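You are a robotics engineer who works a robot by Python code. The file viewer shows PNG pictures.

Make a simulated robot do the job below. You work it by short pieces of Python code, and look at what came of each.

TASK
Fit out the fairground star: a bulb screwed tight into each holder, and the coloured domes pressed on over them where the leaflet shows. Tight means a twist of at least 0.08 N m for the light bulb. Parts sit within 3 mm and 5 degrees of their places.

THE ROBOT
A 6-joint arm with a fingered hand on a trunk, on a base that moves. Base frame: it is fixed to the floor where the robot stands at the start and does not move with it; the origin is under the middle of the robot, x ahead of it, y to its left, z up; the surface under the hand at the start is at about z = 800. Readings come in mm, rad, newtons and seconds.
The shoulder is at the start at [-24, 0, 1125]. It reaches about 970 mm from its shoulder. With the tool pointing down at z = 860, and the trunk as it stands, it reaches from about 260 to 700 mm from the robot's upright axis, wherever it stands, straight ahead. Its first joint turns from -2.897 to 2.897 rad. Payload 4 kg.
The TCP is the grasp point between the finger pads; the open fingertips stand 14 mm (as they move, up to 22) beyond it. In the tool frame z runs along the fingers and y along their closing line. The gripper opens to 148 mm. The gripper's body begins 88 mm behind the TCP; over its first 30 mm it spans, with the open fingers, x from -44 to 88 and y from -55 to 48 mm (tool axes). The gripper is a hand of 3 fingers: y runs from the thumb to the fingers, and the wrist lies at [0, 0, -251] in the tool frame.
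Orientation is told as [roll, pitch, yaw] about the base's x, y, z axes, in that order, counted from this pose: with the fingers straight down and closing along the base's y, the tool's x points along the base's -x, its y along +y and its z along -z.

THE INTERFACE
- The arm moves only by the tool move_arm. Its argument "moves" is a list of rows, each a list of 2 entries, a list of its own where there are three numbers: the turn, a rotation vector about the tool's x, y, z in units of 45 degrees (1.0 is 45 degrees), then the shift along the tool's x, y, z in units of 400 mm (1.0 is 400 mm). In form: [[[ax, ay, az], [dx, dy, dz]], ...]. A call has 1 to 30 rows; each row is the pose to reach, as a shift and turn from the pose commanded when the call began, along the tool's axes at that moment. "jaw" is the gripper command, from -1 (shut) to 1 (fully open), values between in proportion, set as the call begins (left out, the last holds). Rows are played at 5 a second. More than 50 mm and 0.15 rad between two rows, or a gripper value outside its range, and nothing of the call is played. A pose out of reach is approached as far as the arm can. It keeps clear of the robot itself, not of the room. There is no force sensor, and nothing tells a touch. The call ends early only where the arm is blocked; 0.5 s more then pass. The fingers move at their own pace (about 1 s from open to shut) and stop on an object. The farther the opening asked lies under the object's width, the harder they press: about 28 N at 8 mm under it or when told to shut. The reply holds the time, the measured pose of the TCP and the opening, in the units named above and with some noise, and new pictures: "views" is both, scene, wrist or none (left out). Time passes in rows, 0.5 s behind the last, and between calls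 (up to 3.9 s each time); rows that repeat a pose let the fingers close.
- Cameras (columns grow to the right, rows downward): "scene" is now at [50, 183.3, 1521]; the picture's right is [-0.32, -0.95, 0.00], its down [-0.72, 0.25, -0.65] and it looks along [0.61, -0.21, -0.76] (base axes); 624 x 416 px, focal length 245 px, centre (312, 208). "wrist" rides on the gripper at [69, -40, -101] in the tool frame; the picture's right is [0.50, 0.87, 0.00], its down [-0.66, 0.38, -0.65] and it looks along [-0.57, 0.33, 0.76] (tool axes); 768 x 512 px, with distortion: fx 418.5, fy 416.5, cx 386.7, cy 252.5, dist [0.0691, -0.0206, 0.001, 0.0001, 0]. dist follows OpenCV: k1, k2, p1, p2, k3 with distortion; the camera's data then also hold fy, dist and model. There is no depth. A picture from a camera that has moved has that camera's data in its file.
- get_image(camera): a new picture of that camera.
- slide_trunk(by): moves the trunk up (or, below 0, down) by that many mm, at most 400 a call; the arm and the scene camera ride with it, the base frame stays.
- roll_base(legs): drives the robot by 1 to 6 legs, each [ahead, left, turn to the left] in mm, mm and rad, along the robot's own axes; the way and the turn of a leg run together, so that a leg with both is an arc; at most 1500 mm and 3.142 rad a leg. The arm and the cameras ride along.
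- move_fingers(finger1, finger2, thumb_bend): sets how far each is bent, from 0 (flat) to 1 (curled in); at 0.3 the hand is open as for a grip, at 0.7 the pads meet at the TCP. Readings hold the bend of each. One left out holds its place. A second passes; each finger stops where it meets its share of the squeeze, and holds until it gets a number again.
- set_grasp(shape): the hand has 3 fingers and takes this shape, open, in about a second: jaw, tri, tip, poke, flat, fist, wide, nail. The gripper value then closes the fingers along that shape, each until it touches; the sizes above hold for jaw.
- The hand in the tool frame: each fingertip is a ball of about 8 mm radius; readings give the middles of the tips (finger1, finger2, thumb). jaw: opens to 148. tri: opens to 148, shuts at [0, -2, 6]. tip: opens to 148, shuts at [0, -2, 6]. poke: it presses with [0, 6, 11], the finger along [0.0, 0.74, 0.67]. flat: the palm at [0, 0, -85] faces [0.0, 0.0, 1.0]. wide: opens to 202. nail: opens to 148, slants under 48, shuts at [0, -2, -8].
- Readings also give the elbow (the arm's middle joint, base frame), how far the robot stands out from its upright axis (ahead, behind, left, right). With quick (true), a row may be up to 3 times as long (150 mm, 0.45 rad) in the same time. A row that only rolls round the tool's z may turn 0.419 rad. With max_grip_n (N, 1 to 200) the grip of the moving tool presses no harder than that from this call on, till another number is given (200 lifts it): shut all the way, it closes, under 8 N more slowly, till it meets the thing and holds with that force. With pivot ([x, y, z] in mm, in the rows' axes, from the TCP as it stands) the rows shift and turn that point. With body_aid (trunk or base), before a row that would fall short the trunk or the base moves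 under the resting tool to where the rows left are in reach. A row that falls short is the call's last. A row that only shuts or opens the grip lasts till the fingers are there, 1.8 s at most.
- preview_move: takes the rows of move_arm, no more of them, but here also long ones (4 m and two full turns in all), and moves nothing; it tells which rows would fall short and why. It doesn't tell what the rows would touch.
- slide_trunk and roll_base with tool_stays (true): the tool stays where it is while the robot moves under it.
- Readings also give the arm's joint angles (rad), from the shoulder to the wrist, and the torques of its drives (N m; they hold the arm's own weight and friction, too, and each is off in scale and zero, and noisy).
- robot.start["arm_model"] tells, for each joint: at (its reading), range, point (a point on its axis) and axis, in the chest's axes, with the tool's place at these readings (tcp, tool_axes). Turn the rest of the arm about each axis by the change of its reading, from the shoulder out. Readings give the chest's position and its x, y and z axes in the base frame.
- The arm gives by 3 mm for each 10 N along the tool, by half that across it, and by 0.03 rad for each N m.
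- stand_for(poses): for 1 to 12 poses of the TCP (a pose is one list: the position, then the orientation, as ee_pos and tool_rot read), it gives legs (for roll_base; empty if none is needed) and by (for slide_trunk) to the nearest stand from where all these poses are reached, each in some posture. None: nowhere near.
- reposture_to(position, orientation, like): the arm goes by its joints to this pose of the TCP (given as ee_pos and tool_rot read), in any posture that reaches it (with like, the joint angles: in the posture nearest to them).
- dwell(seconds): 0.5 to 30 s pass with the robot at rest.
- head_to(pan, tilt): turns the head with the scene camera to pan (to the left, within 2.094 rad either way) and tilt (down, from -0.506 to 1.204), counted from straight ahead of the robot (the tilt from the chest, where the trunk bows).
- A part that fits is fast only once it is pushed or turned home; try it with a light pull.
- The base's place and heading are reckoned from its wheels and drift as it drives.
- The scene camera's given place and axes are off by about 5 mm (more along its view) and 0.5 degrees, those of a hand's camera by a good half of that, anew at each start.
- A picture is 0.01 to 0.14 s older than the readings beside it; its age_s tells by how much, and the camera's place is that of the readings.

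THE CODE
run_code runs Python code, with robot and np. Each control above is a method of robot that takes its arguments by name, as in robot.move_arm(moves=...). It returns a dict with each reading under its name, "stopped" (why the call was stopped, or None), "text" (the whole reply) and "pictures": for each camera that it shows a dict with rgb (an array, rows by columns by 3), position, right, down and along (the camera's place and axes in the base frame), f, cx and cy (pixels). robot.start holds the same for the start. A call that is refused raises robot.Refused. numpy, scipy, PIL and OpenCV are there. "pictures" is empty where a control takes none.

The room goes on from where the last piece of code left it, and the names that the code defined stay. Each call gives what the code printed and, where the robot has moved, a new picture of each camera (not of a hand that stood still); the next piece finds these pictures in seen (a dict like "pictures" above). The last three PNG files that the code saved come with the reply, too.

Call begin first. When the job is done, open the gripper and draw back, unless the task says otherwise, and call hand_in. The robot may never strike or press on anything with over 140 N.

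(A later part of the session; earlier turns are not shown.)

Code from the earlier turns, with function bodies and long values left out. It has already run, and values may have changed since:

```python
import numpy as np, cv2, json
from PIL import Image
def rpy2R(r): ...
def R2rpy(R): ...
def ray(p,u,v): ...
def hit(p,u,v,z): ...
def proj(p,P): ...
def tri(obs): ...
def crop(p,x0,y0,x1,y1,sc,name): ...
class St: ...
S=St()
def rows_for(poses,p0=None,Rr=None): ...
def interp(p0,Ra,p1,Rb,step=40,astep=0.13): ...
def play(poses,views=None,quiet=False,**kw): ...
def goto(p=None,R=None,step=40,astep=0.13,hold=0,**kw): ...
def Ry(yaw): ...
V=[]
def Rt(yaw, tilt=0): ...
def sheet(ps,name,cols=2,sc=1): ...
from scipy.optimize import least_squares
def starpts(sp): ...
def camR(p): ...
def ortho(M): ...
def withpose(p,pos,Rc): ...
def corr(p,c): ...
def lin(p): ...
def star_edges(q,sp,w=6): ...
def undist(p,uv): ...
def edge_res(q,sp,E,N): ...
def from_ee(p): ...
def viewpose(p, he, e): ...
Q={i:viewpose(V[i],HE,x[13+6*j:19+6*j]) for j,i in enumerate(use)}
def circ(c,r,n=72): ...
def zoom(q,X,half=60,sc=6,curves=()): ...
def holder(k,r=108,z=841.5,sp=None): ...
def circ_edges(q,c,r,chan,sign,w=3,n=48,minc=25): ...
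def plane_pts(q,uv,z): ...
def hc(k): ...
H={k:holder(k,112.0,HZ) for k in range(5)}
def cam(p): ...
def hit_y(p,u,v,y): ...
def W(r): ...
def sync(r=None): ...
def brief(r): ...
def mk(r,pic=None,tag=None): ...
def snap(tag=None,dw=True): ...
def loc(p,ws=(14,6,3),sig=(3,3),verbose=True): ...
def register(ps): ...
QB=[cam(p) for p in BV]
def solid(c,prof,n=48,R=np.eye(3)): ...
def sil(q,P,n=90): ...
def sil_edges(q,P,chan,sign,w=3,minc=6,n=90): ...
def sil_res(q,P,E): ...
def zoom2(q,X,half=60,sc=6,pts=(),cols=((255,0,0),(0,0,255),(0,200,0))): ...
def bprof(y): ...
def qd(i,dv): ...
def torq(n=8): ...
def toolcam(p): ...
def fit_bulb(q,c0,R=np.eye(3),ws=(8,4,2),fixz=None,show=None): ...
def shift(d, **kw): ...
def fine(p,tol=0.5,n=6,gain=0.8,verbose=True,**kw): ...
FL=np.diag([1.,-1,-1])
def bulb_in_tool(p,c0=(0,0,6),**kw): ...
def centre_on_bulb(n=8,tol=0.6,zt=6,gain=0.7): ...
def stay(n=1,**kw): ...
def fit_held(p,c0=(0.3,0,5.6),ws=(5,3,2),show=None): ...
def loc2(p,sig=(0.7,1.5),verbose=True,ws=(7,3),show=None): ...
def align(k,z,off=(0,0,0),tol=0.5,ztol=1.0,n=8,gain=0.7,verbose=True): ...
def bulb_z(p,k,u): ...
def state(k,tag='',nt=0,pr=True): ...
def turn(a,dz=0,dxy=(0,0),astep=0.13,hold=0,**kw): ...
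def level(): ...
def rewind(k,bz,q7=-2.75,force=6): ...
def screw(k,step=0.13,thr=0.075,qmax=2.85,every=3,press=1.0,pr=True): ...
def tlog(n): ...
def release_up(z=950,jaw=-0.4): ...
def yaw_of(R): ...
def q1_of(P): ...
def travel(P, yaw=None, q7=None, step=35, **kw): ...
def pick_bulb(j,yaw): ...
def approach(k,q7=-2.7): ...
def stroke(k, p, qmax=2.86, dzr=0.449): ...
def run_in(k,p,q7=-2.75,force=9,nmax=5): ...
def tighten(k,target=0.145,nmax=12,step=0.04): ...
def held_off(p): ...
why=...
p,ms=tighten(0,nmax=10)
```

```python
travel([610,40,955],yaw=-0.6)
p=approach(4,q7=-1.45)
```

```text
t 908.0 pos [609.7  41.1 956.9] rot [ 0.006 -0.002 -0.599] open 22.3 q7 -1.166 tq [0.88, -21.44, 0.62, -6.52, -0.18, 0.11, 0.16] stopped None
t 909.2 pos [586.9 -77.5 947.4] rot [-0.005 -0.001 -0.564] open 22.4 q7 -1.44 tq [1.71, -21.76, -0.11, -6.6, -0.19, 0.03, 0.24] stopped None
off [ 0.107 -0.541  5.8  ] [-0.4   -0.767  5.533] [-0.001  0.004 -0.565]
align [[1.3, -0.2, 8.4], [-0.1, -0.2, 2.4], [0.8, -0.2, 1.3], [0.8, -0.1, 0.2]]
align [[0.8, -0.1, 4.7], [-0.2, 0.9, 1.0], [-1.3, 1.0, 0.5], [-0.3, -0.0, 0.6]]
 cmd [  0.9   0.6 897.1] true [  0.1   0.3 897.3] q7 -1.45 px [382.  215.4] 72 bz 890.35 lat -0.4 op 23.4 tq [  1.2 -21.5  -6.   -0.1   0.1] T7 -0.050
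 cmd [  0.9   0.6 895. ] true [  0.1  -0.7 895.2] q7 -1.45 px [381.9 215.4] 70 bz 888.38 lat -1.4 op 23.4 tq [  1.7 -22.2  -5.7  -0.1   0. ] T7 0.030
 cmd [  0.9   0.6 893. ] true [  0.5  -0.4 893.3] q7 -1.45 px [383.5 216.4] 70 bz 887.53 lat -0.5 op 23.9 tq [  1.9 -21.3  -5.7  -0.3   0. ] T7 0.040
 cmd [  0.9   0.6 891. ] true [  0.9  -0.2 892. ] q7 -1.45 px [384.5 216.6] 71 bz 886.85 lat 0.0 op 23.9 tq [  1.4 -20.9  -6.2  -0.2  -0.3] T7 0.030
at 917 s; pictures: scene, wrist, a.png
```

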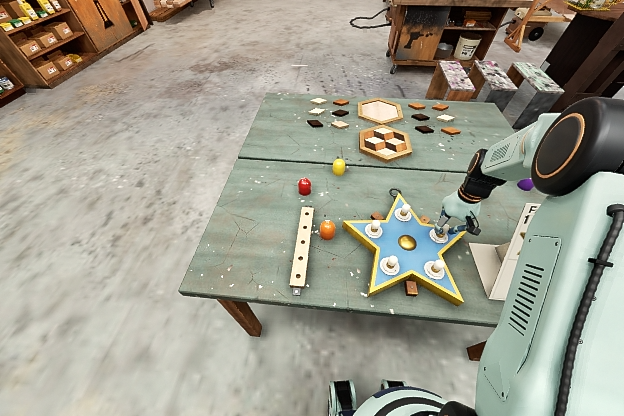

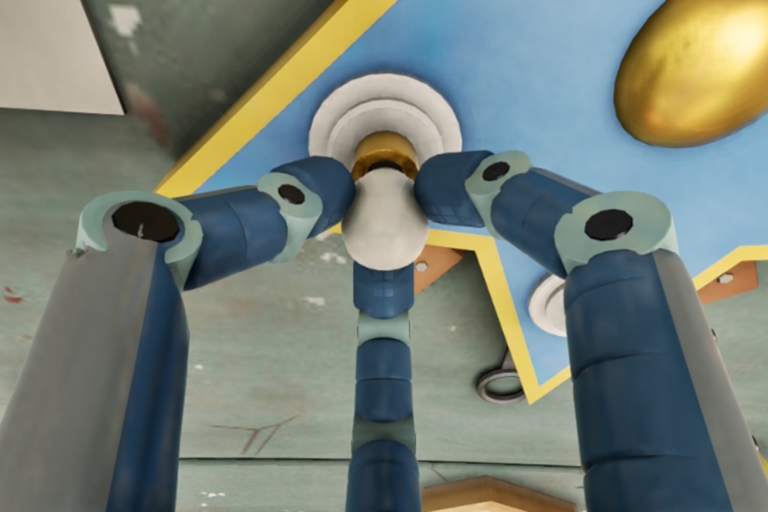

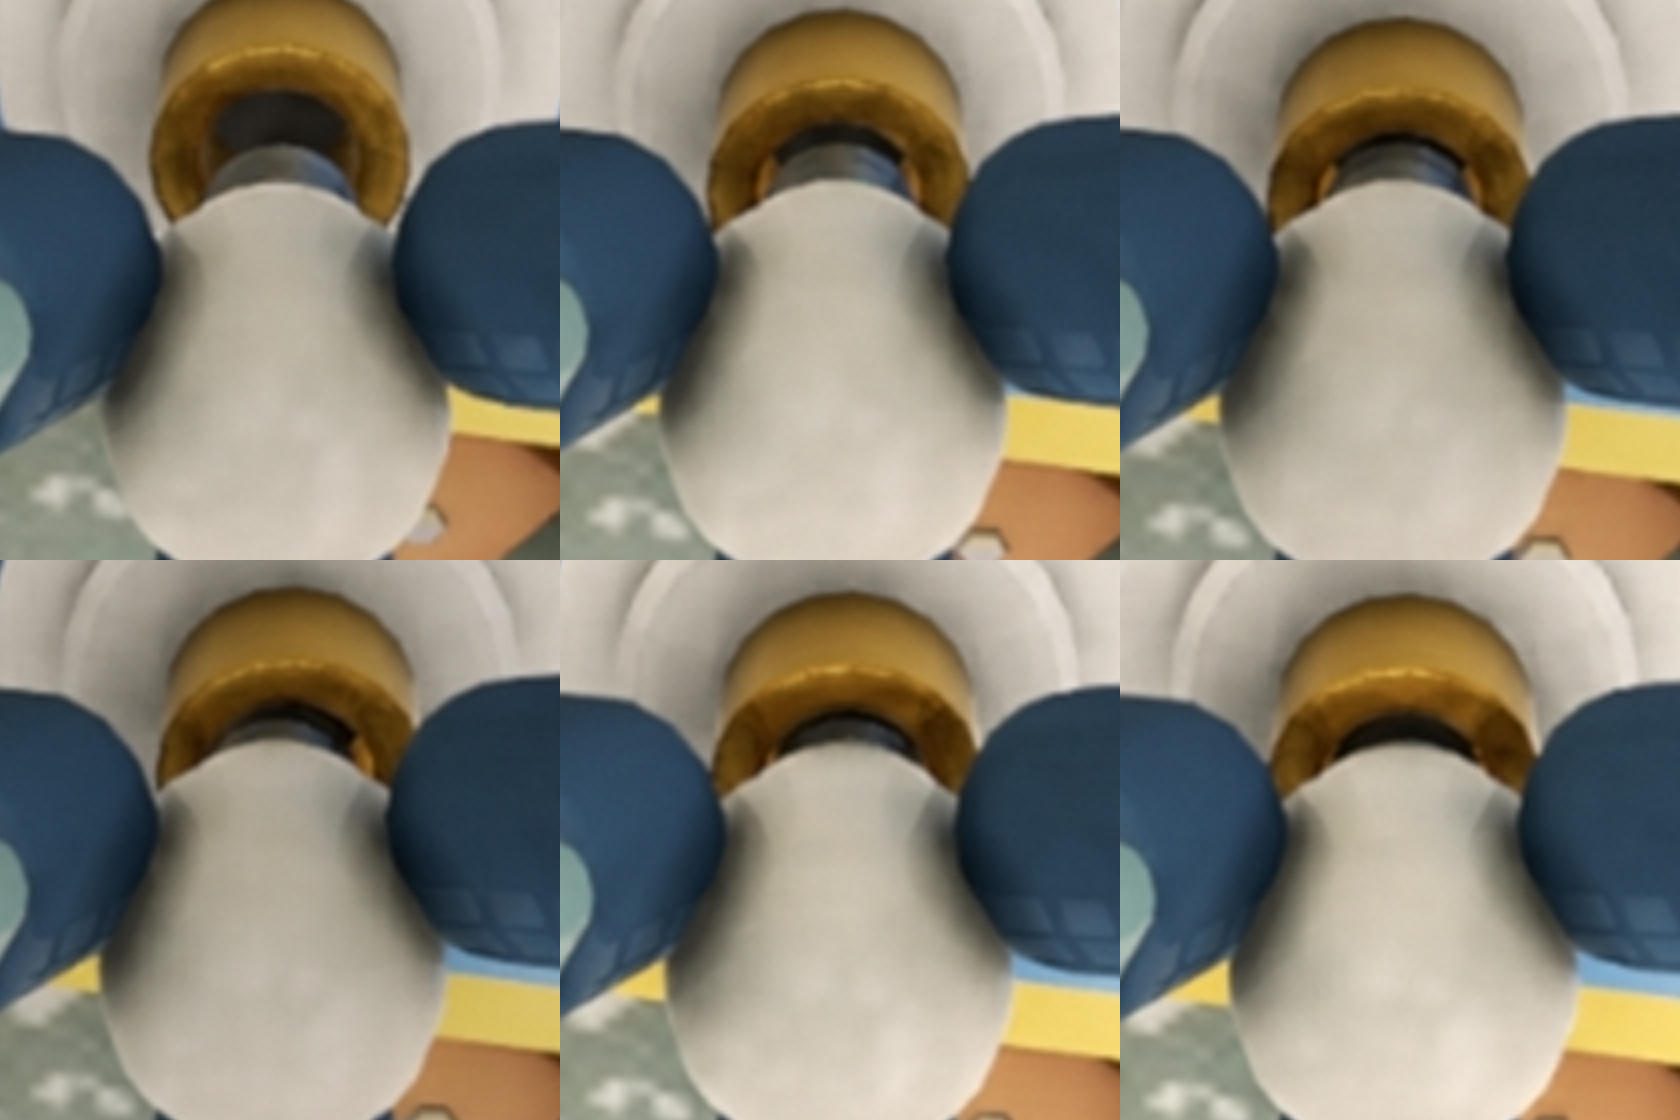

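```python
goto(S.p+[0,0,-0.7],quiet=True)
p,why=stroke(4,p,dzr=0.3,qmax=2.45)
if why=='limit' and p['bz']<885.7:
    for i in range(5):
        p=rewind(4,p['bz'],q7=-1.45,force=9)
        p,why=stroke(4,p,dzr=0.4,qmax=2.45)
        if why!='limit': break
```

```text
limit [(-1.05, 886.51, 0.04), (-0.67, 886.39, -0.02), (-0.28, 886.22, -0.06), (0.11, 886.14, -0.03), (0.5, 886.09, 0.02), (0.9, 885.77, 0.0), (1.28, 885.58, 0.03), (1.68, 885.41, 0.05), (2.06, 885.34, 0.03), (2.46, 885.2, -0.06)]
 cmd [  0.4   1.7 889.1] true [ -0.2   0.2 890.5] q7 2.46 px [384.3 218. ] 68 bz 885.20 lat 0.1 op 22.9 tq [  1.8 -22.6  -6.8  -0.3  -0.7] T7 -0.060
align [[1.1, -0.5, -0.7], [0.1, -0.5, -1.0], [-0.1, 1.0, 0.6], [-0.0, 0.1, 0.7]]
open cmd [ -1.1   0.1 892.1] true [ -0.    0.1 891.7] q7 -1.46 px [383.8 216.1] 76 bz 885.07 lat 0.0 op 42.6 tq [  1.4 -21.4  -5.9  -0.1   0.1] T7 -0.050
shut cmd [ -1.1   0.1 892.1] true [ -0.   -0.1 891.1] q7 -1.46 px [384.5 217.2] 76 bz 885.04 lat 0.0 op 20.6 tq [  1.1 -22.9  -6.2  -0.    0. ] T7 -0.008
limit [(-1.06, 884.85, 0.02), (-0.68, 884.6, -0.03), (-0.28, 884.49, -0.03), (0.11, 884.36, 0.01), (0.5, 884.16, 0.0), (0.89, 883.95, -0.03), (1.27, 883.92, -0.02), (1.66, 883.79, 0.05), (2.05, 883.62, 0.0), (2.44, 883.48, 0.04)]
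 cmd [ -1.1   0.1 890.5] true [  0.2   0.1 889. ] q7 2.44 px [384.7 218.1] 70 bz 883.46 lat 0.0 op 20.1 tq [  1.2 -20.9  -4.9  -0.1   0.2] T7 0.040
align [[-0.4, 0.4, -0.7], [-0.4, 0.4, -0.8], [0.8, 0.3, 0.3], [0.7, 0.4, 0.3], [-0.5, -0.5, -0.9], [-0.6, 0.5, -0.9]]
open cmd [ -0.2  -0.4 889.6] true [ -0.5   0.4 888.3] q7 -1.45 px [382.6 220.7] 74 bz 883.32 lat -0.0 op 39.4 tq [  1.4 -22.8  -6.   -0.2  -0.1] T7 0.050
shut cmd [ -0.2  -0.4 889.6] true [ -0.4   0.2 888.1] q7 -1.45 px [383.2 220.5] 74 bz 883.30 lat -0.0 op 19.7 tq [  0.9 -22.4  -5.9  -0.    0.1] T7 -0.008
limit [(-1.06, 883.31, -0.01), (-0.67, 883.02, 0.02), (-0.27, 882.82, -0.04), (0.11, 882.66, 0.02), (0.51, 882.55, 0.06), (0.91, 882.29, -0.01), (1.29, 882.24, -0.01), (1.68, 881.97, -0.02), (2.08, 881.93, 0.06), (2.44, 881.88, -0.05)]
 cmd [ -0.2  -0.4 888. ] true [ -0.2   0.2 887.6] q7 2.44 px [384.2 216.9] 70 bz 881.88 lat 0.0 op 20.1 tq [  2.  -25.   -6.9  -0.2   0.2] T7 -0.050
align [[-0.4, -1.8, -1.1], [-0.6, 0.4, -0.4], [0.6, 0.2, 0.8], [0.7, -0.8, 0.7], [-0.6, 0.2, -0.4]]
open cmd [ -1.4  -0.  887.9] true [ -0.6   0.2 887.3] q7 -1.46 px [383.4 219.7] 74 bz 881.77 lat -0.0 op 39.2 tq [  0.9 -22.7  -5.8  -0.1   0. ] T7 0.000
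shut cmd [ -1.4  -0.  887.9] true [ -0.4   0.1 886.8] q7 -1.46 px [383.6 220. ] 73 bz 881.67 lat -0.0 op 22.4 tq [  1.3 -23.2  -6.8  -0.1  -0.1] T7 0.010
limit [(-1.06, 881.47, 0.0), (-0.68, 881.27, -0.02), (-0.28, 881.04, -0.01), (0.11, 880.9, 0.01), (0.5, 880.77, -0.05), (0.9, 880.52, -0.01), (1.29, 880.39, 0.01), (1.68, 880.23, 0.03), (2.07, 880.18, -0.04), (2.45, 880.08, -0.01)]
 cmd [ -1.4  -0.4 886.3] true [ -0.1  -0.2 886. ] q7 2.45 px [383.3 217.8] 70 bz 880.09 lat 0.1 op 21.4 tq [  0.1 -23.6  -5.4   0.1   0.7] T7 -0.010
align [[-0.1, 1.5, -0.2], [-0.2, 0.4, 0.6]]
open cmd [ -1.7   0.3 887.5] true [ -0.2   0.4 886.5] q7 -1.47 px [382.9 216.8] 73 bz 879.86 lat 0.1 op 40.8 tq [  1.6 -21.9  -6.4  -0.   -0. ] T7 0.050
shut cmd [ -1.7   0.3 887.5] true [ -0.3   0.  886. ] q7 -1.47 px [384.1 218.1] 72 bz 879.97 lat 0.0 op 20.3 tq [  1.1 -22.8  -6.3   0.1  -0. ] T7 -0.030
torque [(-1.07, 879.67, 0.01), (-0.96, 879.63, -0.07), (-0.86, 879.62, 0.03), (-0.75, 879.52, 0.06), (-0.64, 879.58, -0.05), (-0.53, 879.49, 0.05), (-0.43, 879.45, -0.06), (-0.3, 879.48, -0.02), (-0.19, 879.38, 0.01), (-0.09, 879.33, 0.03), (0.02, 879.31, -0.04), (0.13, 879.23, 0.01), (0.24, 879.15, -0.04), (0.34, 879.06, 0.01), (0.45, 879.18, 0.05), (0.56, 879.02, 0.03), (0.69, 878.76, 0.03), (0.79, 878.94, 0.01), (0.9, 878.72, -0.05), (1.01, 878.85, 0.04), (1.11, 878.62, 0.04), (1.23, 878.6, -0.07), (1.34, 878.71, 0.04), (1.45, 878.64, 0.03), (1.55, 878.62, 0.08)]
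 cmd [ -1.7   0.3 886.3] true [  0.2  -0.4 885.6] q7 1.55 px [383.2 215.8] 70 bz 878.61 lat 0.1 op 19.5 tq [  3.3 -25.   -7.   -0.5  -0.3] T7 0.090
at 1036 s; pictures: scene, wrist
```

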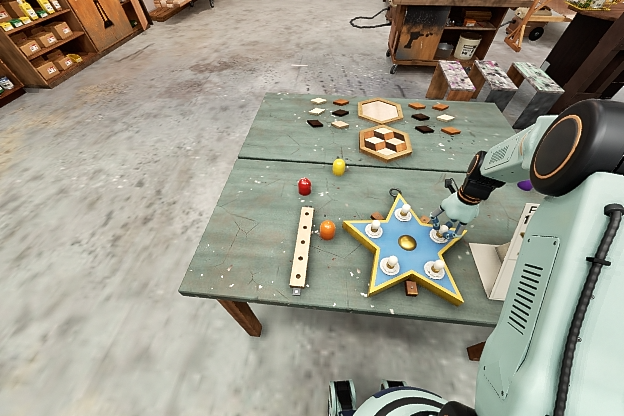

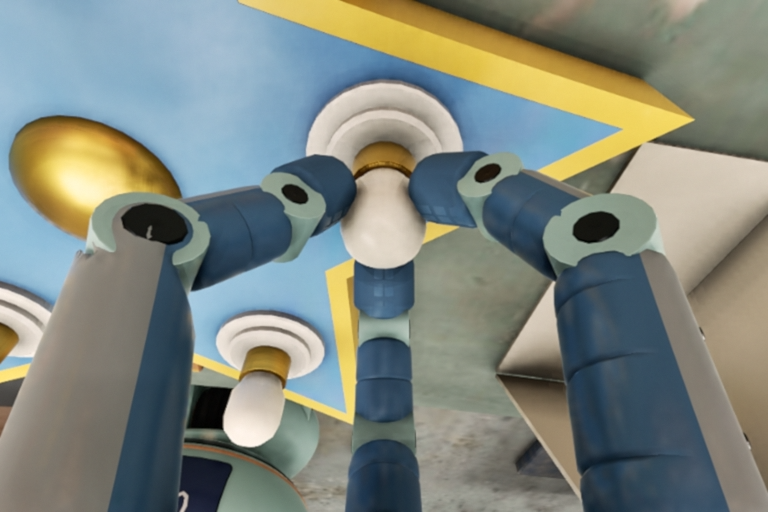

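```python
p,ms=tighten(4,nmax=14)
```

```text
T 0.09 [0.09 0.11 0.06 0.1 ] 19.4 1.595
T 0.092 [0.08 0.11 0.13 0.05] 20.4 1.632
T 0.098 [0.05 0.09 0.14 0.11] 20.2 1.67
T 0.09 [0.07 0.11 0.09 0.09] 20.2 1.712
T 0.12 [0.1  0.11 0.19 0.08] 19.7 1.752
T 0.122 [0.11 0.05 0.12 0.21] 19.9 1.792
T 0.125 [0.17 0.12 0.13 0.08] 20.0 1.831
T 0.145 [0.18 0.15 0.14 0.11] 19.6 1.873
T 0.143 [0.13 0.13 0.11 0.2 ] 19.5 1.913
T 0.165 [0.13 0.17 0.17 0.19] 19.3 1.951
 cmd [ -1.7   0.3 886.3] true [ -0.4   0.  886.5] q7 1.95 px [384.  212.7] 62 bz 878.66 lat 0.0 op 19.3 tq [  2.5 -24.9  -6.8  -0.2   0.2] T7 0.190
at 1056 s; pictures: scene, wrist
```

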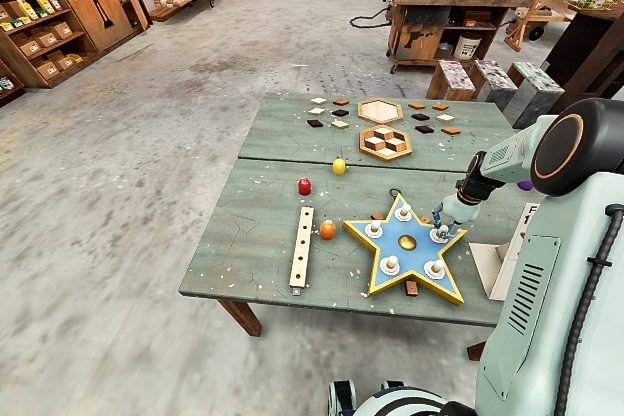

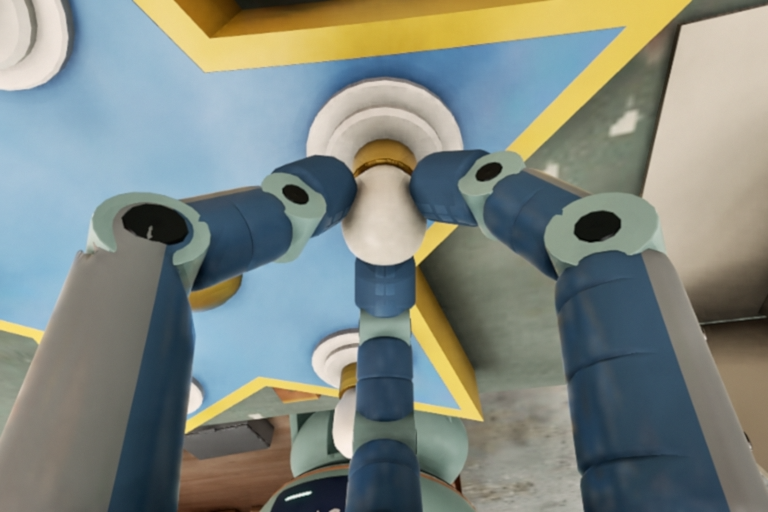

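```python
def verify(k,q7):
    p=rewind(k,878.6,q7=q7,force=9)
    out=[]
    for i in range(9):
        turn(0.04); L=[S.last['joint torques'][6]-0.2]+tlog(3); out.append(round(float(np.mean(L)),3))
        if len(out)>1 and np.mean(out[-2:])>0.115: break
    print('verify',k,out); state(k)
verify(4,0.5)
```

```text
align [[-0.7, -0.6, 1.0], [0.4, -0.6, -0.2], [0.4, 0.5, 1.0], [-0.8, 0.6, -0.1], [0.3, -0.4, -0.0]]
open cmd [ -0.5   0.1 884.4] true [  0.3  -0.4 884.4] q7 0.50 px [382.4 216.8] 62 bz 878.39 lat -0.1 op 40.4 tq [  2.  -21.6  -5.9  -0.    0.1] T7 0.020
shut cmd [ -0.5   0.1 884.4] true [  0.4  -0.5 884.1] q7 0.50 px [382.1 217.2] 64 bz 878.42 lat -0.1 op 22.6 tq [  1.4 -23.2  -6.5  -0.   -0.1] T7 0.005
verify 4 [0.067, 0.13, 0.152]
 cmd [ -0.5   0.1 884.4] true [  0.3  -0.6 883.9] q7 0.61 px [382.1 217.3] 71 bz 878.41 lat -0.1 op 22.5 tq [  1.7 -21.9  -5.6   0.    0.1] T7 0.210
at 1074 s; pictures: scene, wrist
```

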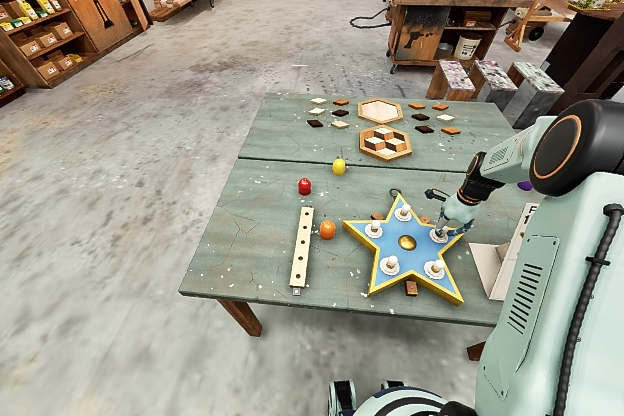

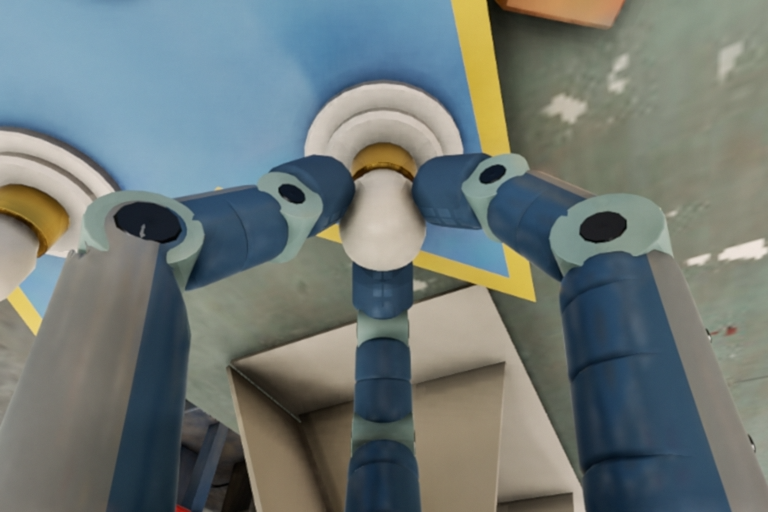

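```python
def verify(k,q7=-0.5):
    travel([*H[k][:2],935],q7=q7,quiet=True); level(); sync(); goto([*H[k][:2],905],step=10,quiet=True)
    align(k,900,tol=1.2,ztol=3,n=3,verbose=False); sync(); goto(S.p+[0,0,-14],step=4,quiet=True)
    align(k,884.4,tol=0.6,ztol=0.8,n=6,verbose=False); state(k,'open')
    stay(2,jaw=-0.58,max_grip_n=9); stay(7,jaw=-1,max_grip_n=9)
    out=[round(float(np.mean(tlog(4))),3)]
    for i in range(12):
        turn(0.03); L=[S.last['joint torques'][6]-0.2]+tlog(4); out.append(round(float(np.mean(L)),3))
        if np.mean(out[-2:])>0.125 or out[-1]>0.16: break
    print('verify',k,out); state(k)
    release_up(935)
release_up(935)
for k in (3,2,1,0): verify(k)
```

```text
open cmd [  0.4   0.1 887. ] true [ -0.2   0.2 885.2] q7 -0.53 px [384.1 216.7] 74 bz 878.53 lat -0.0 op 44.4 tq [  1.  -16.8  -4.6  -0.1   0. ] T7 -0.020
verify 3 [-0.012, 0.032, 0.062, 0.084, 0.11, 0.12, 0.104, 0.158]
 cmd [  0.4   0.1 887. ] true [  0.1   0.6 883.6] q7 -0.33 px [383.  220.1] 75 bz 878.36 lat 0.0 op 22.9 tq [  1.6 -17.1  -4.    0.1   0.1] T7 0.170
open cmd [  0.9   0.1 885.8] true [ -0.1  -0.3 885.1] q7 -0.50 px [385.  216.2] 78 bz 878.68 lat 0.0 op 44.8 tq [  0.6 -16.3  -4.2  -0.2  -0. ] T7 -0.040
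verify 2 [0.028, 0.076, 0.114, 0.118, 0.21]
 cmd [  0.9   0.1 885.8] true [  0.6  -0.3 884.6] q7 -0.39 px [383.3 216. ] 78 bz 878.78 lat -0.0 op 20.7 tq [  0.4 -16.6  -4.2   0.1  -0. ] T7 0.200
open cmd [ -0.9   0.8 885.7] true [ -0.6   0.1 884.7] q7 -0.48 px [384.8 218.3] 76 bz 878.48 lat 0.1 op 43.0 tq [  0.6 -20.6  -6.2  -0.1   0.2] T7 0.010
verify 1 [-0.0, 0.02, 0.044, 0.112, 0.108, 0.164]
 cmd [ -0.9   0.8 885.7] true [ -0.2  -0.3 884.2] q7 -0.34 px [385.  217.9] 73 bz 878.53 lat 0.0 op 19.4 tq [  0.3 -21.5  -5.6   0.    0.1] T7 0.170
open cmd [  0.1  -0.6 884.6] true [ -0.6   0.2 884.5] q7 -0.50 px [384.9 218. ] 72 bz 878.25 lat 0.0 op 43.4 tq [  0.9 -23.9  -6.4  -0.1   0. ] T7 -0.050
verify 0 [0.018, 0.002, 0.056, 0.128, 0.194]
 cmd [  0.1  -0.6 884.6] true [ -0.2   0.2 884.2] q7 -0.38 px [384.  218.1] 73 bz 878.30 lat -0.0 op 20.9 tq [  1.5 -26.4  -7.4   0.1  -0.1] T7 0.250
at 1185 s; pictures: scene, wrist
```

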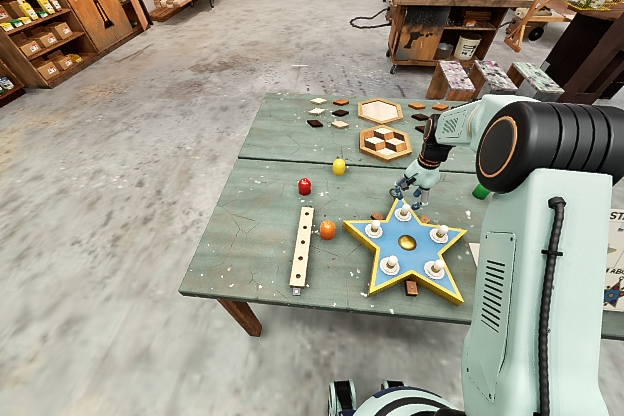

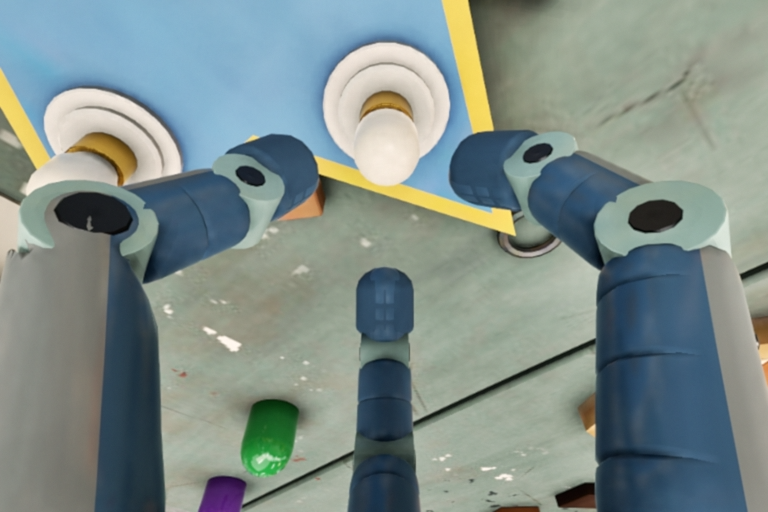

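```python
travel([560,250,950],yaw=0.0,jaw=1,max_grip_n=12); a=snap()
travel([590,330,950],yaw=-1.5); b=snap()
travel([660,290,950],yaw=-3.4); c=snap()
DV=[a,b,c]
sheet([zoom(cam(p),[613,283,835],110,3) for p in DV]+[zoom(QB[3],[613,283,835],110,3)],'a.png')
```

```text
t 1187.6 pos [561.1 247.6 948. ] rot [-0.004  0.004 -0.002] open 148.1 q7 -1.276 tq [0.55, -18.26, -0.21, -6.32, -0.04, 0.08, 0.15] stopped None
t 1191.0 pos [590.2 330.8 951.9] rot [-0.002  0.003 -1.501] open 148.1 q7 0.356 tq [0.12, -21.5, 0.05, -5.57, 0.04, 0.02, 0.19] stopped None
t 1195.1 pos [660.  290.8 951.7] rot [0.    0.001 2.878] open 148.1 q7 2.14 tq [-0.68, -23.53, -0.07, -6.79, -0.21, -0.06, 0.15] stopped None
at 1196 s; pictures: scene, wrist, a.png
```

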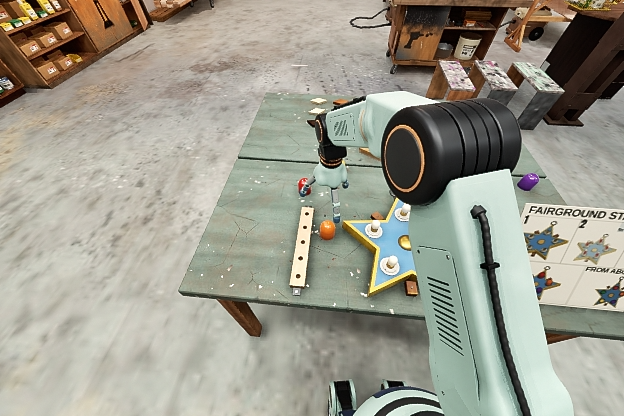

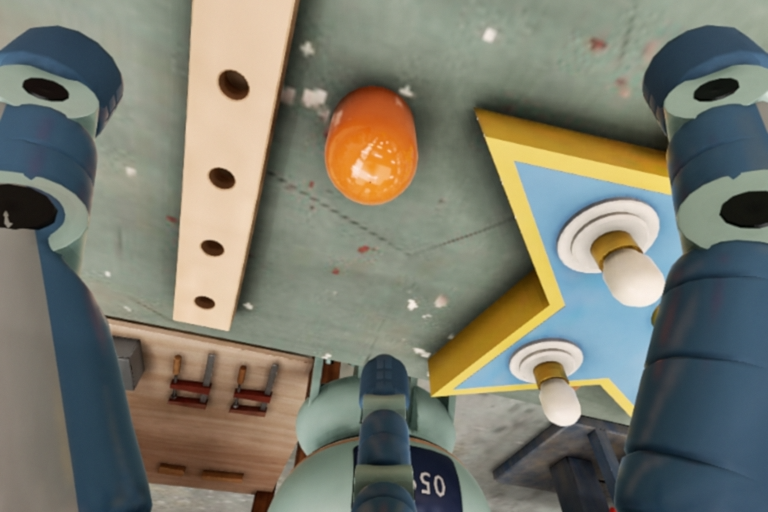

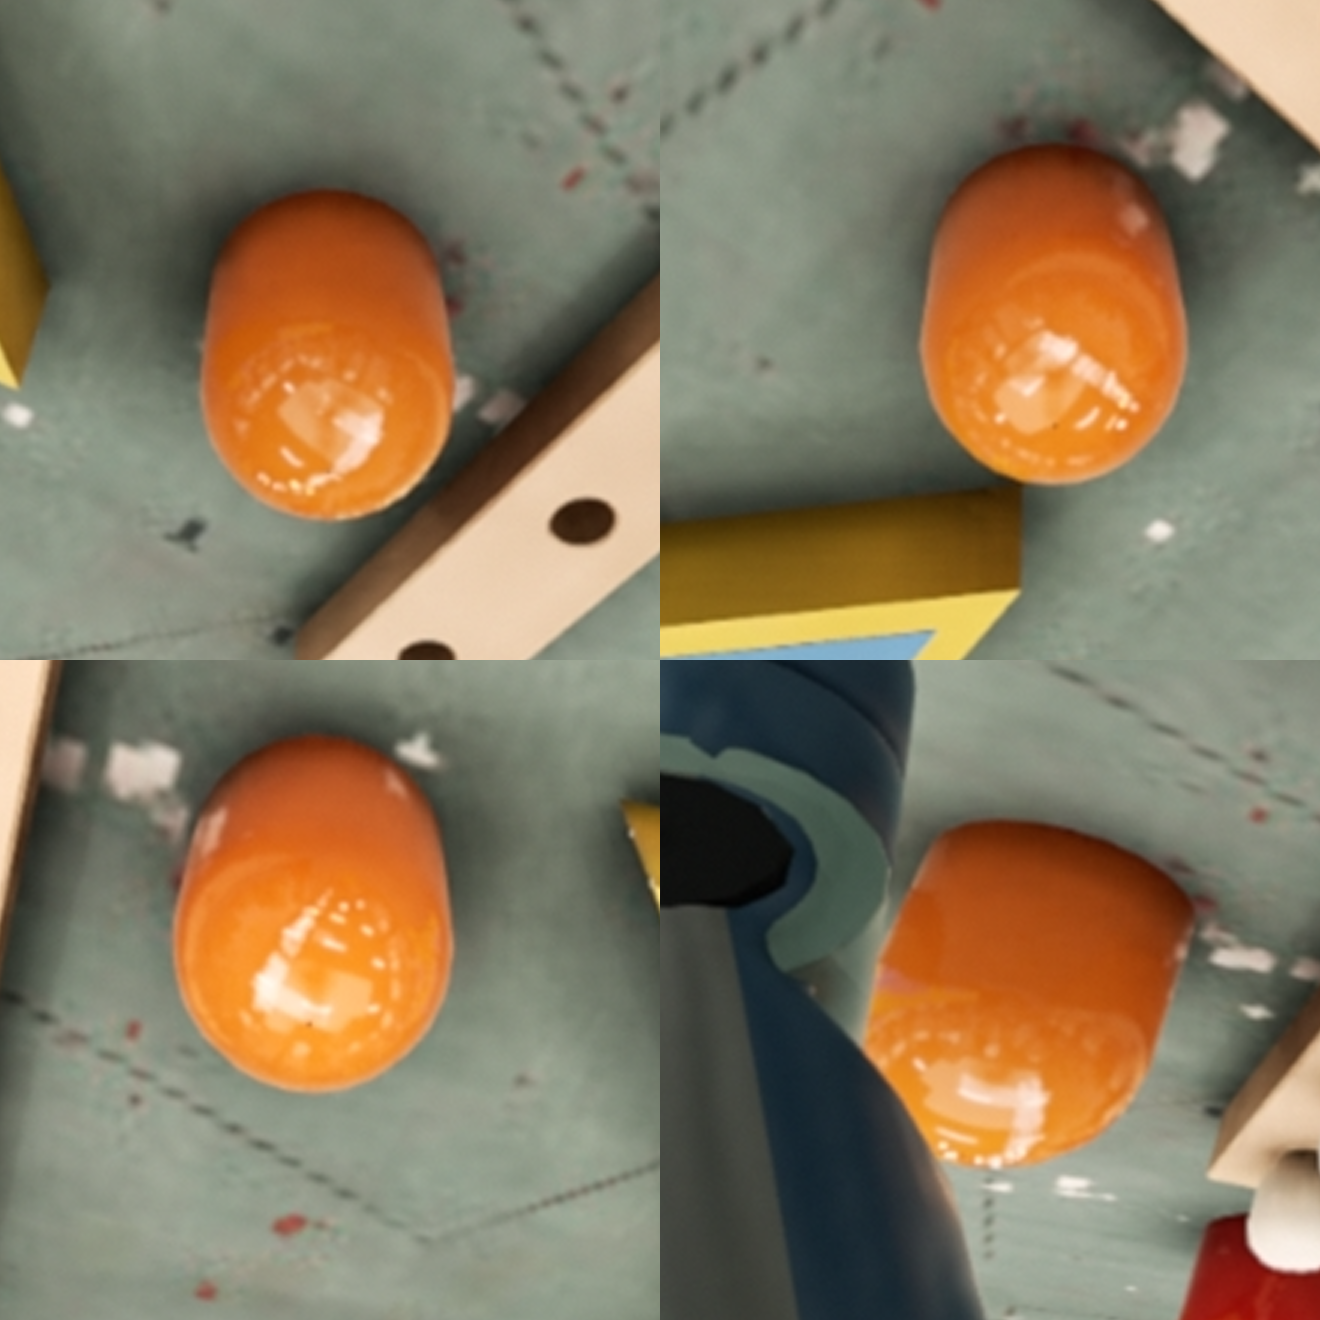

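```python
QD=[cam(p) for p in DV]+[QB[3],cam(V[0])]
def dprof(y):
    z0,r,z1,h=y; return [(z0,r)]+[(z1+h*np.sin(t),max(r*np.cos(t),0.3)) for t in np.linspace(0,np.pi/2,9)]
y=np.array([801,25,845,20.]); xy=np.array([615.,285]); dv=np.zeros((len(QD),3))
def qd(i,dv): return withpose(QD[i],QD[i]['position']+dv[i],camR(QD[i]))
for it,w in enumerate((9,5,2.5)):
    EE=[sil_edges(qd(i,dv),solid([*xy,0],dprof(y)),[1,-0.5,-0.5],-1,w=w,minc=10) for i in range(len(QD))]
    def res(z):
        d=z[6:].reshape(-1,3)
        return np.concatenate([sil_res(qd(i,d),solid([*z[4:6],0],dprof(z[:4])),E) for i,E in enumerate(EE)]+[d.ravel()*2])
    o=least_squares(res,np.r_[y,xy,dv.ravel()],loss='soft_l1',f_scale=0.3,diff_step=None,max_nfev=30)
    y=o.x[:4];xy=o.x[4:6];dv=o.x[6:].reshape(-1,3)
print(y,xy,dv,np.median(np.abs(o.fun)))
sheet([zoom2(qd(i,dv),[*xy,835],75,4,[sil(qd(i,dv),solid([*xy,0],dprof(y))),EE[i]]) for i in range(4)],'a.png')
q=Q[10]; c=H[2]
Image.fromarray(zoom2(q,[*c[:2],850],75,8,[proj(q,circ([*c[:2],849.5],22)),proj(q,circ([*c[:2],845],22)),proj(q,circ([*c[:2],849.5],11.8))])).save('b.png')
```

```text
[802.006  25.717 838.673  27.498] [623.324 287.983] [[ 0.409  0.282 -0.06 ]
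 [-0.096 -0.814 -0.134]
 [ 0.091 -1.03  -0.104]
 [-0.196  0.112  0.119]
 [-0.019  0.085  0.876]] 0.1369183978887918
at 1196 s; pictures: a.png, b.png
```

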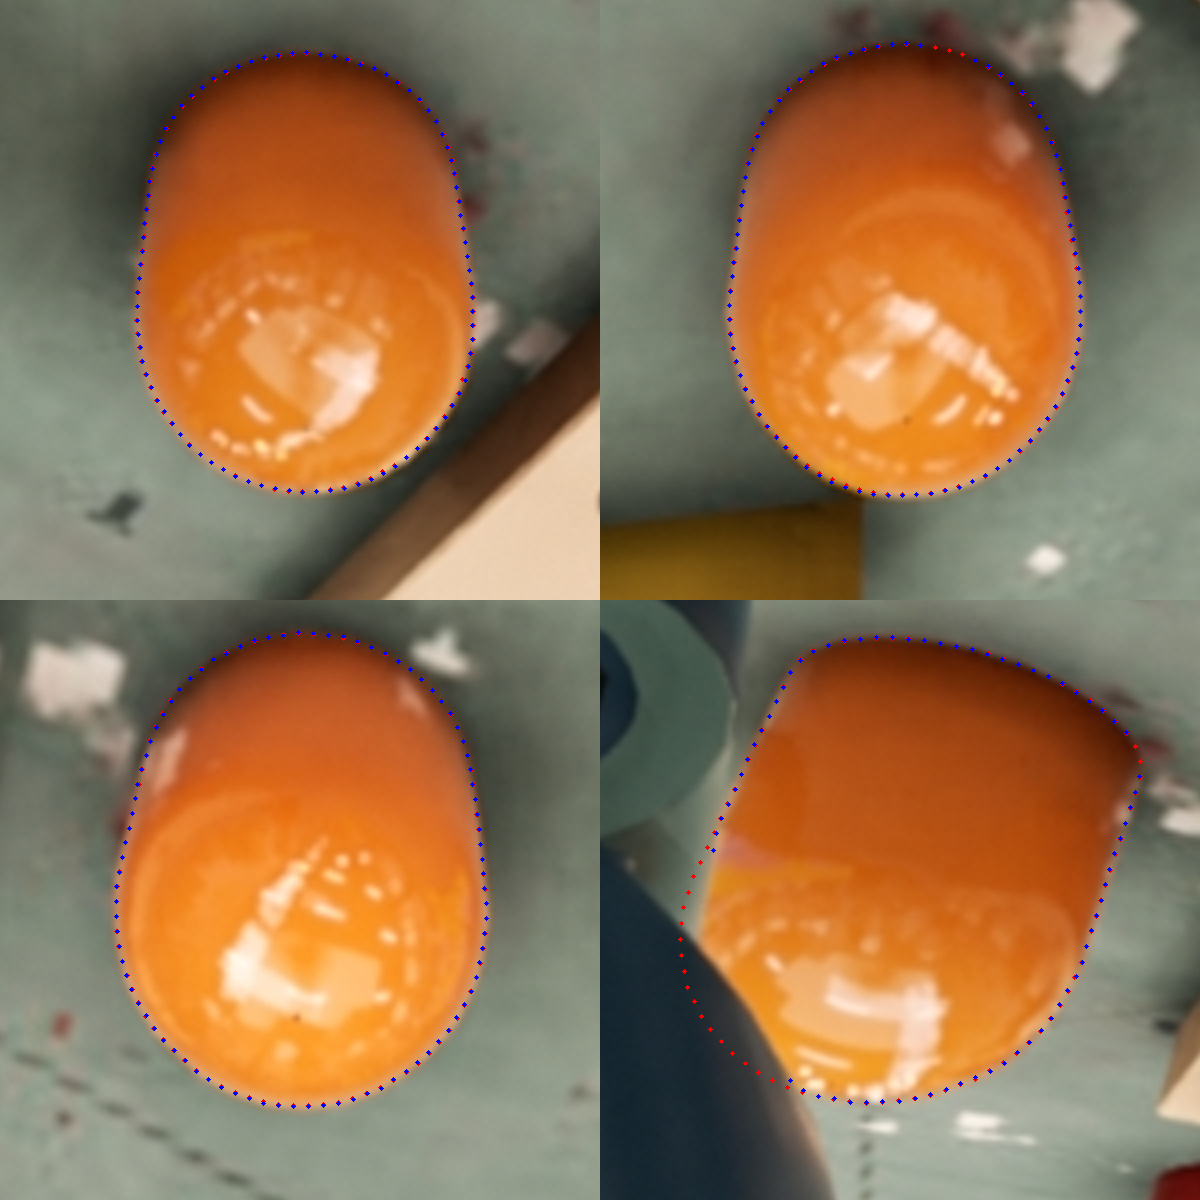

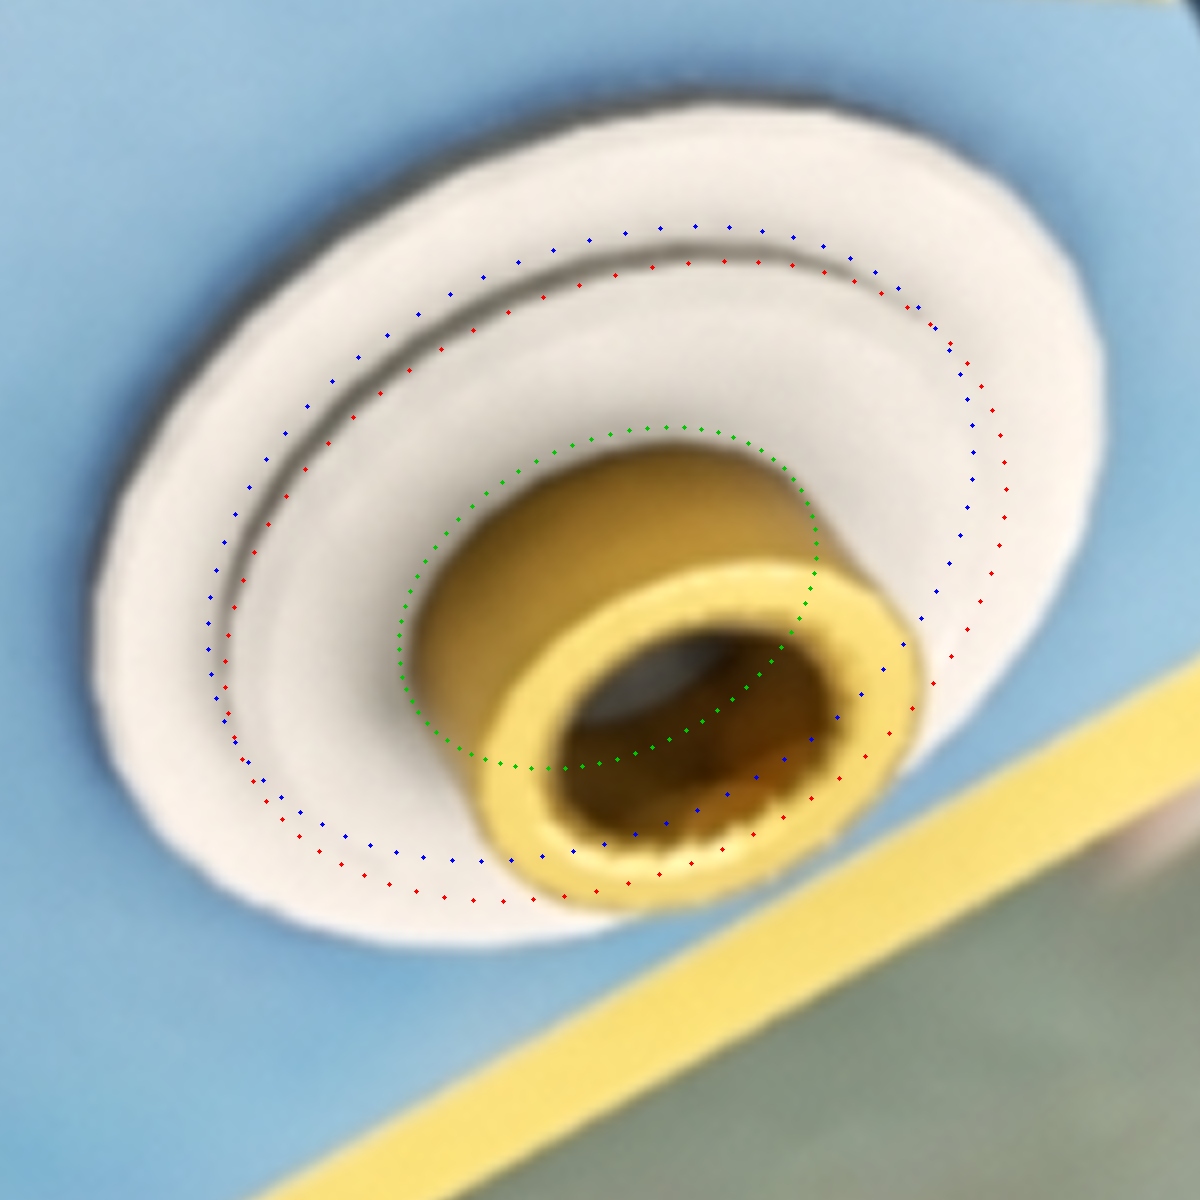

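```python
DPROF=[(z-801.8,r) for z,r in dprof([801.8,25.8,838.7,27.4])]   # origin: middle of the rim
CH=dict(orange=[1,-0.5,-0.5],red=[1,-0.5,-0.5],yellow=[0.5,0.5,-1],green=[-0.5,1,-0.5],purple=[0.7,-1,0.3])
def fit_dome(q,c0,col,R=np.eye(3),ws=(12,6,3),fixz=None,show=None,keep=None,zsig=0.2):
    c=np.array(c0,float)
    for w in ws:
        E=sil_edges(q,solid(c,DPROF,R=R),CH[col],-1,w=w,minc=5,n=160)
        if keep is not None: E=E[keep(E)]
        pr=(lambda c:[(c[2]-fixz)/zsig]) if fixz is not None else (lambda c:[])
        o=least_squares(lambda c:np.r_[sil_res(q,solid(c,DPROF,R=R),E),pr(c)],c,loss='cauchy',f_scale=0.5 if w<4 else 1.5); c=o.x
    if show: Image.fromarray(zoom2(q,c+R@[0,0,32],130,3,[sil(q,solid(c,DPROF,R=R),160),E])).save(show)
    return c,int((np.abs(o.fun)<0.8).sum())
GZ=34.0  # rim lies this far beyond the TCP in the grasp
def over_dome(xy,col,yaw):
    travel([*xy,950],yaw=yaw,jaw=-0.03); level()
    sync(); goto([*xy,900],step=15,quiet=True)
    p=snap(); c,n=fit_dome(cam(p),[*xy,801.8],col,fixz=801.8,ws=(20,10,5,3)); print('seen',c,n)
    assert n>80 and np.linalg.norm(c[:2]-xy)<12
    fine([*c[:2],885],tol=1.2,n=3)
    sync(); goto([*c[:2],801.8+GZ+1],step=7,quiet=True)
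    for i in range(8):
        p=snap(dw=False); c,m=fit_dome(toolcam(p),[0,0,GZ],col,R=FL,show='a.png'); print(c.round(2),m,p['ee'].round(1),R2rpy(p['R']).round(3))
        e=c-[0,0,GZ]
        if m<70: print('poor fit'); break
        if np.linalg.norm(e[:2])<0.8 and abs(e[2])<1.3: break
        shift(p['R']@e*0.7)
    return c
c=over_dome(np.array([623.3,288.0]),'orange',-0.52)
```

```text
t 1201.0 pos [621.6 287.5 948.2] rot [-0.003 -0.004 -0.514] open 71.5 q7 -0.728 tq [-0.59, -21.87, 0.25, -6.74, -0.07, 0.15, 0.17] stopped None
seen [594.521 286.538 801.8  ] 6
Traceback (most recent call last):
  File "code64", line 28, in <module>
    c=over_dome(np.array([623.3,288.0]),'orange',-0.52)
  File "code64", line 18, in over_dome
    assert n>80 and np.linalg.norm(c[:2]-xy)<12
           ^^^^^^^^^^^^^^^^^^^^^^^^^^^^^^^^^^^^
AssertionError
at 1203 s; pictures: scene, wrist
```

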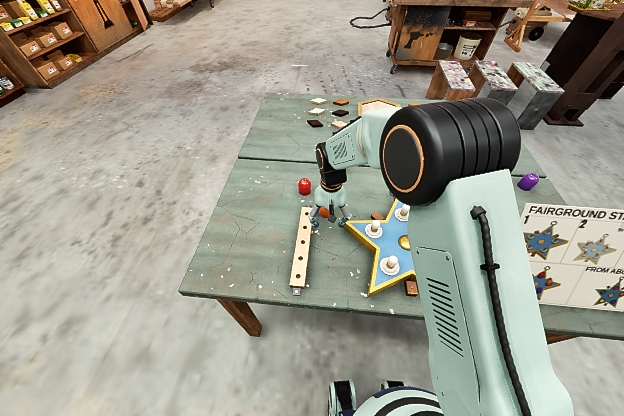

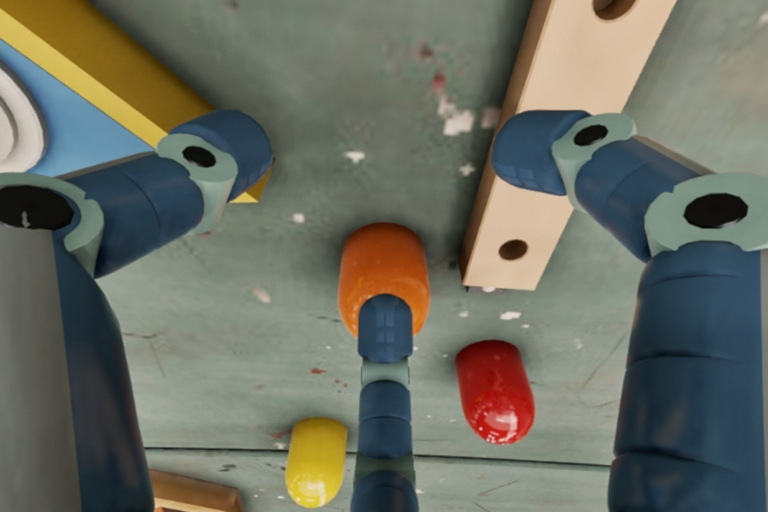

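```python
brief(S.last)
p=V[-1]; q=cam(p)
X=hit(q,384,282,830); print(X)
print(fit_dome(q,[*X[:2],801.8],'orange',fixz=801.8,show='a.png'))
sync(); goto([S.p[0],S.p[1],950],step=15,jaw=1)
p=snap(); q=cam(p); loc2(p)
c,n=fit_dome(q,[*X[:2],801.8],'orange',fixz=801.8,ws=(20,10,5,3),show='b.png'); print(c,n)
```

```text
t 1203.1 pos [621.8 290.1 899.1] rot [ 0.004  0.005 -0.515] open 71.5 q7 -0.731 tq [-0.28, -22.81, 0.29, -6.05, -0.1, 0.11, 0.2] stopped None
[712.799 290.677 830.   ]
(array([718.181, 290.402, 800.367]), 132)
t 1204.2 pos [621.4 289.  949.5] rot [ 0.004  0.005 -0.515] open 148.0 q7 -0.735 tq [0.24, -20.87, 0.06, -6.89, -0.07, 0.16, 0.22] stopped None
loc2 [ 0.42  0.37  0.05  0.16 -0.27  0.09] n 27 [] res 0.08
[718.4   290.135 799.987] 160
at 1205 s; pictures: scene, wrist, a.png, b.png
```

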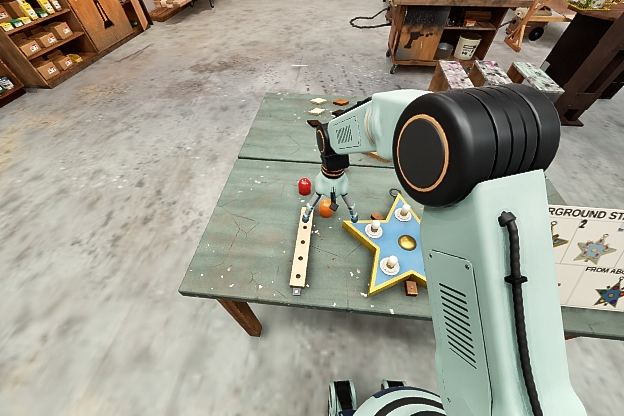

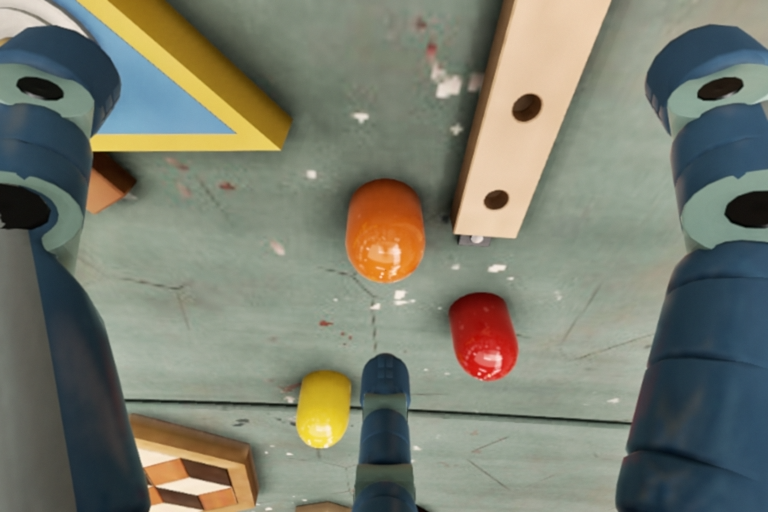

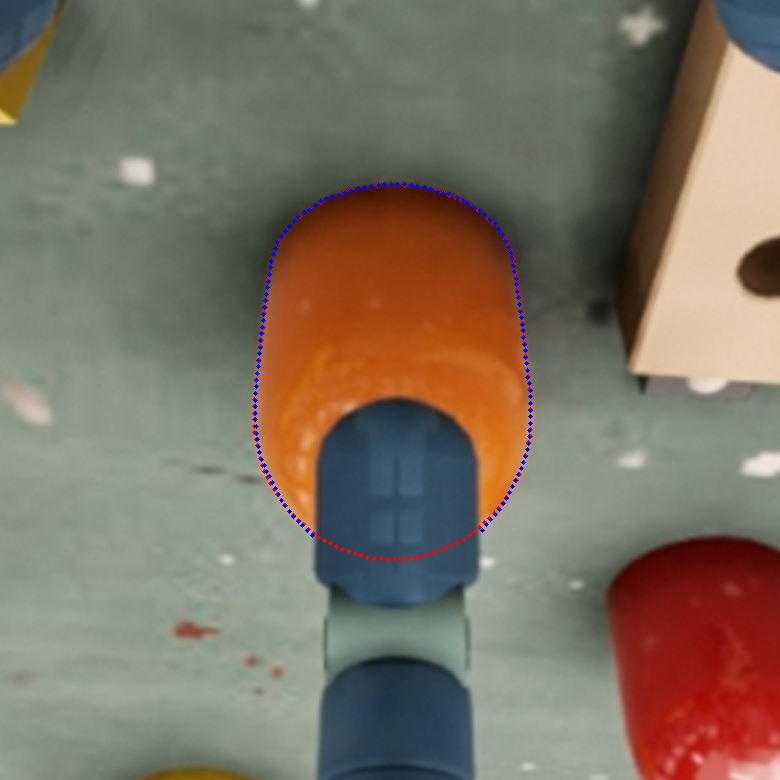

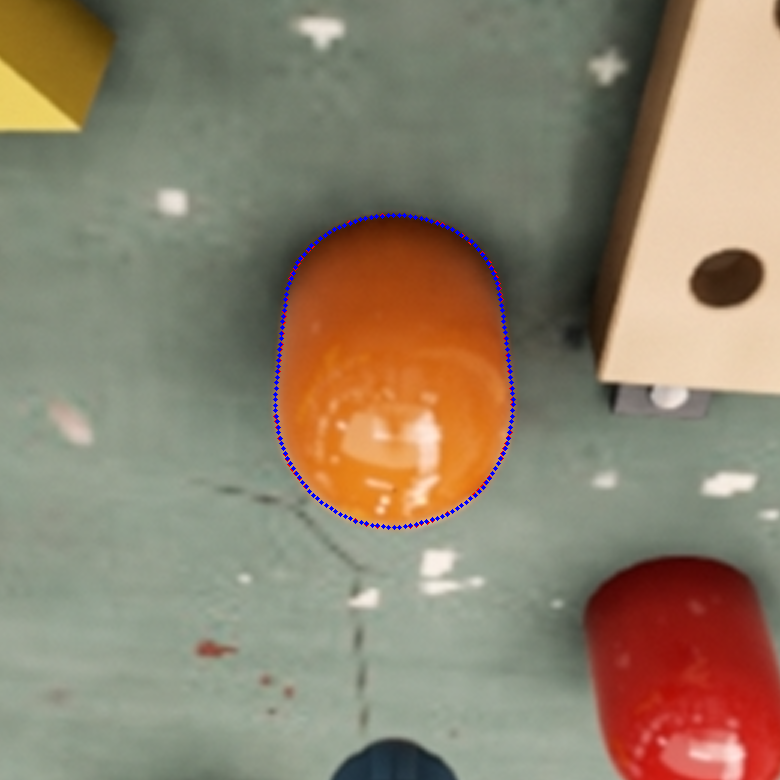

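```python
c=over_dome(np.array([717.5,290.3]),'orange',0.0)
```

```text
t 1206.3 pos [717.9 290.4 951.5] rot [-0.004  0.001 -0.001] open 76.7 q7 -1.299 tq [-0.94, -25.71, 0.17, -7.47, -0.19, 0.03, 0.18] stopped None
seen [718.192 289.196 802.022] 157
fine [[1.1, -1.7, 16.8], [0.0, 1.8, 2.8], [0.7, -1.1, -0.5]] err [-0.4  0.7 -0.5] [-0.004  0.001 -0.002]
[-1.45 -1.23 35.21] 153 [716.5 291.5 837.6] [-0.004  0.001 -0.002]
[-0.52 -0.26 34.32] 155 [717.8 289.8 836.8] [-0.004  0.001 -0.002]
at 1213 s; pictures: scene, wrist, a.png
```

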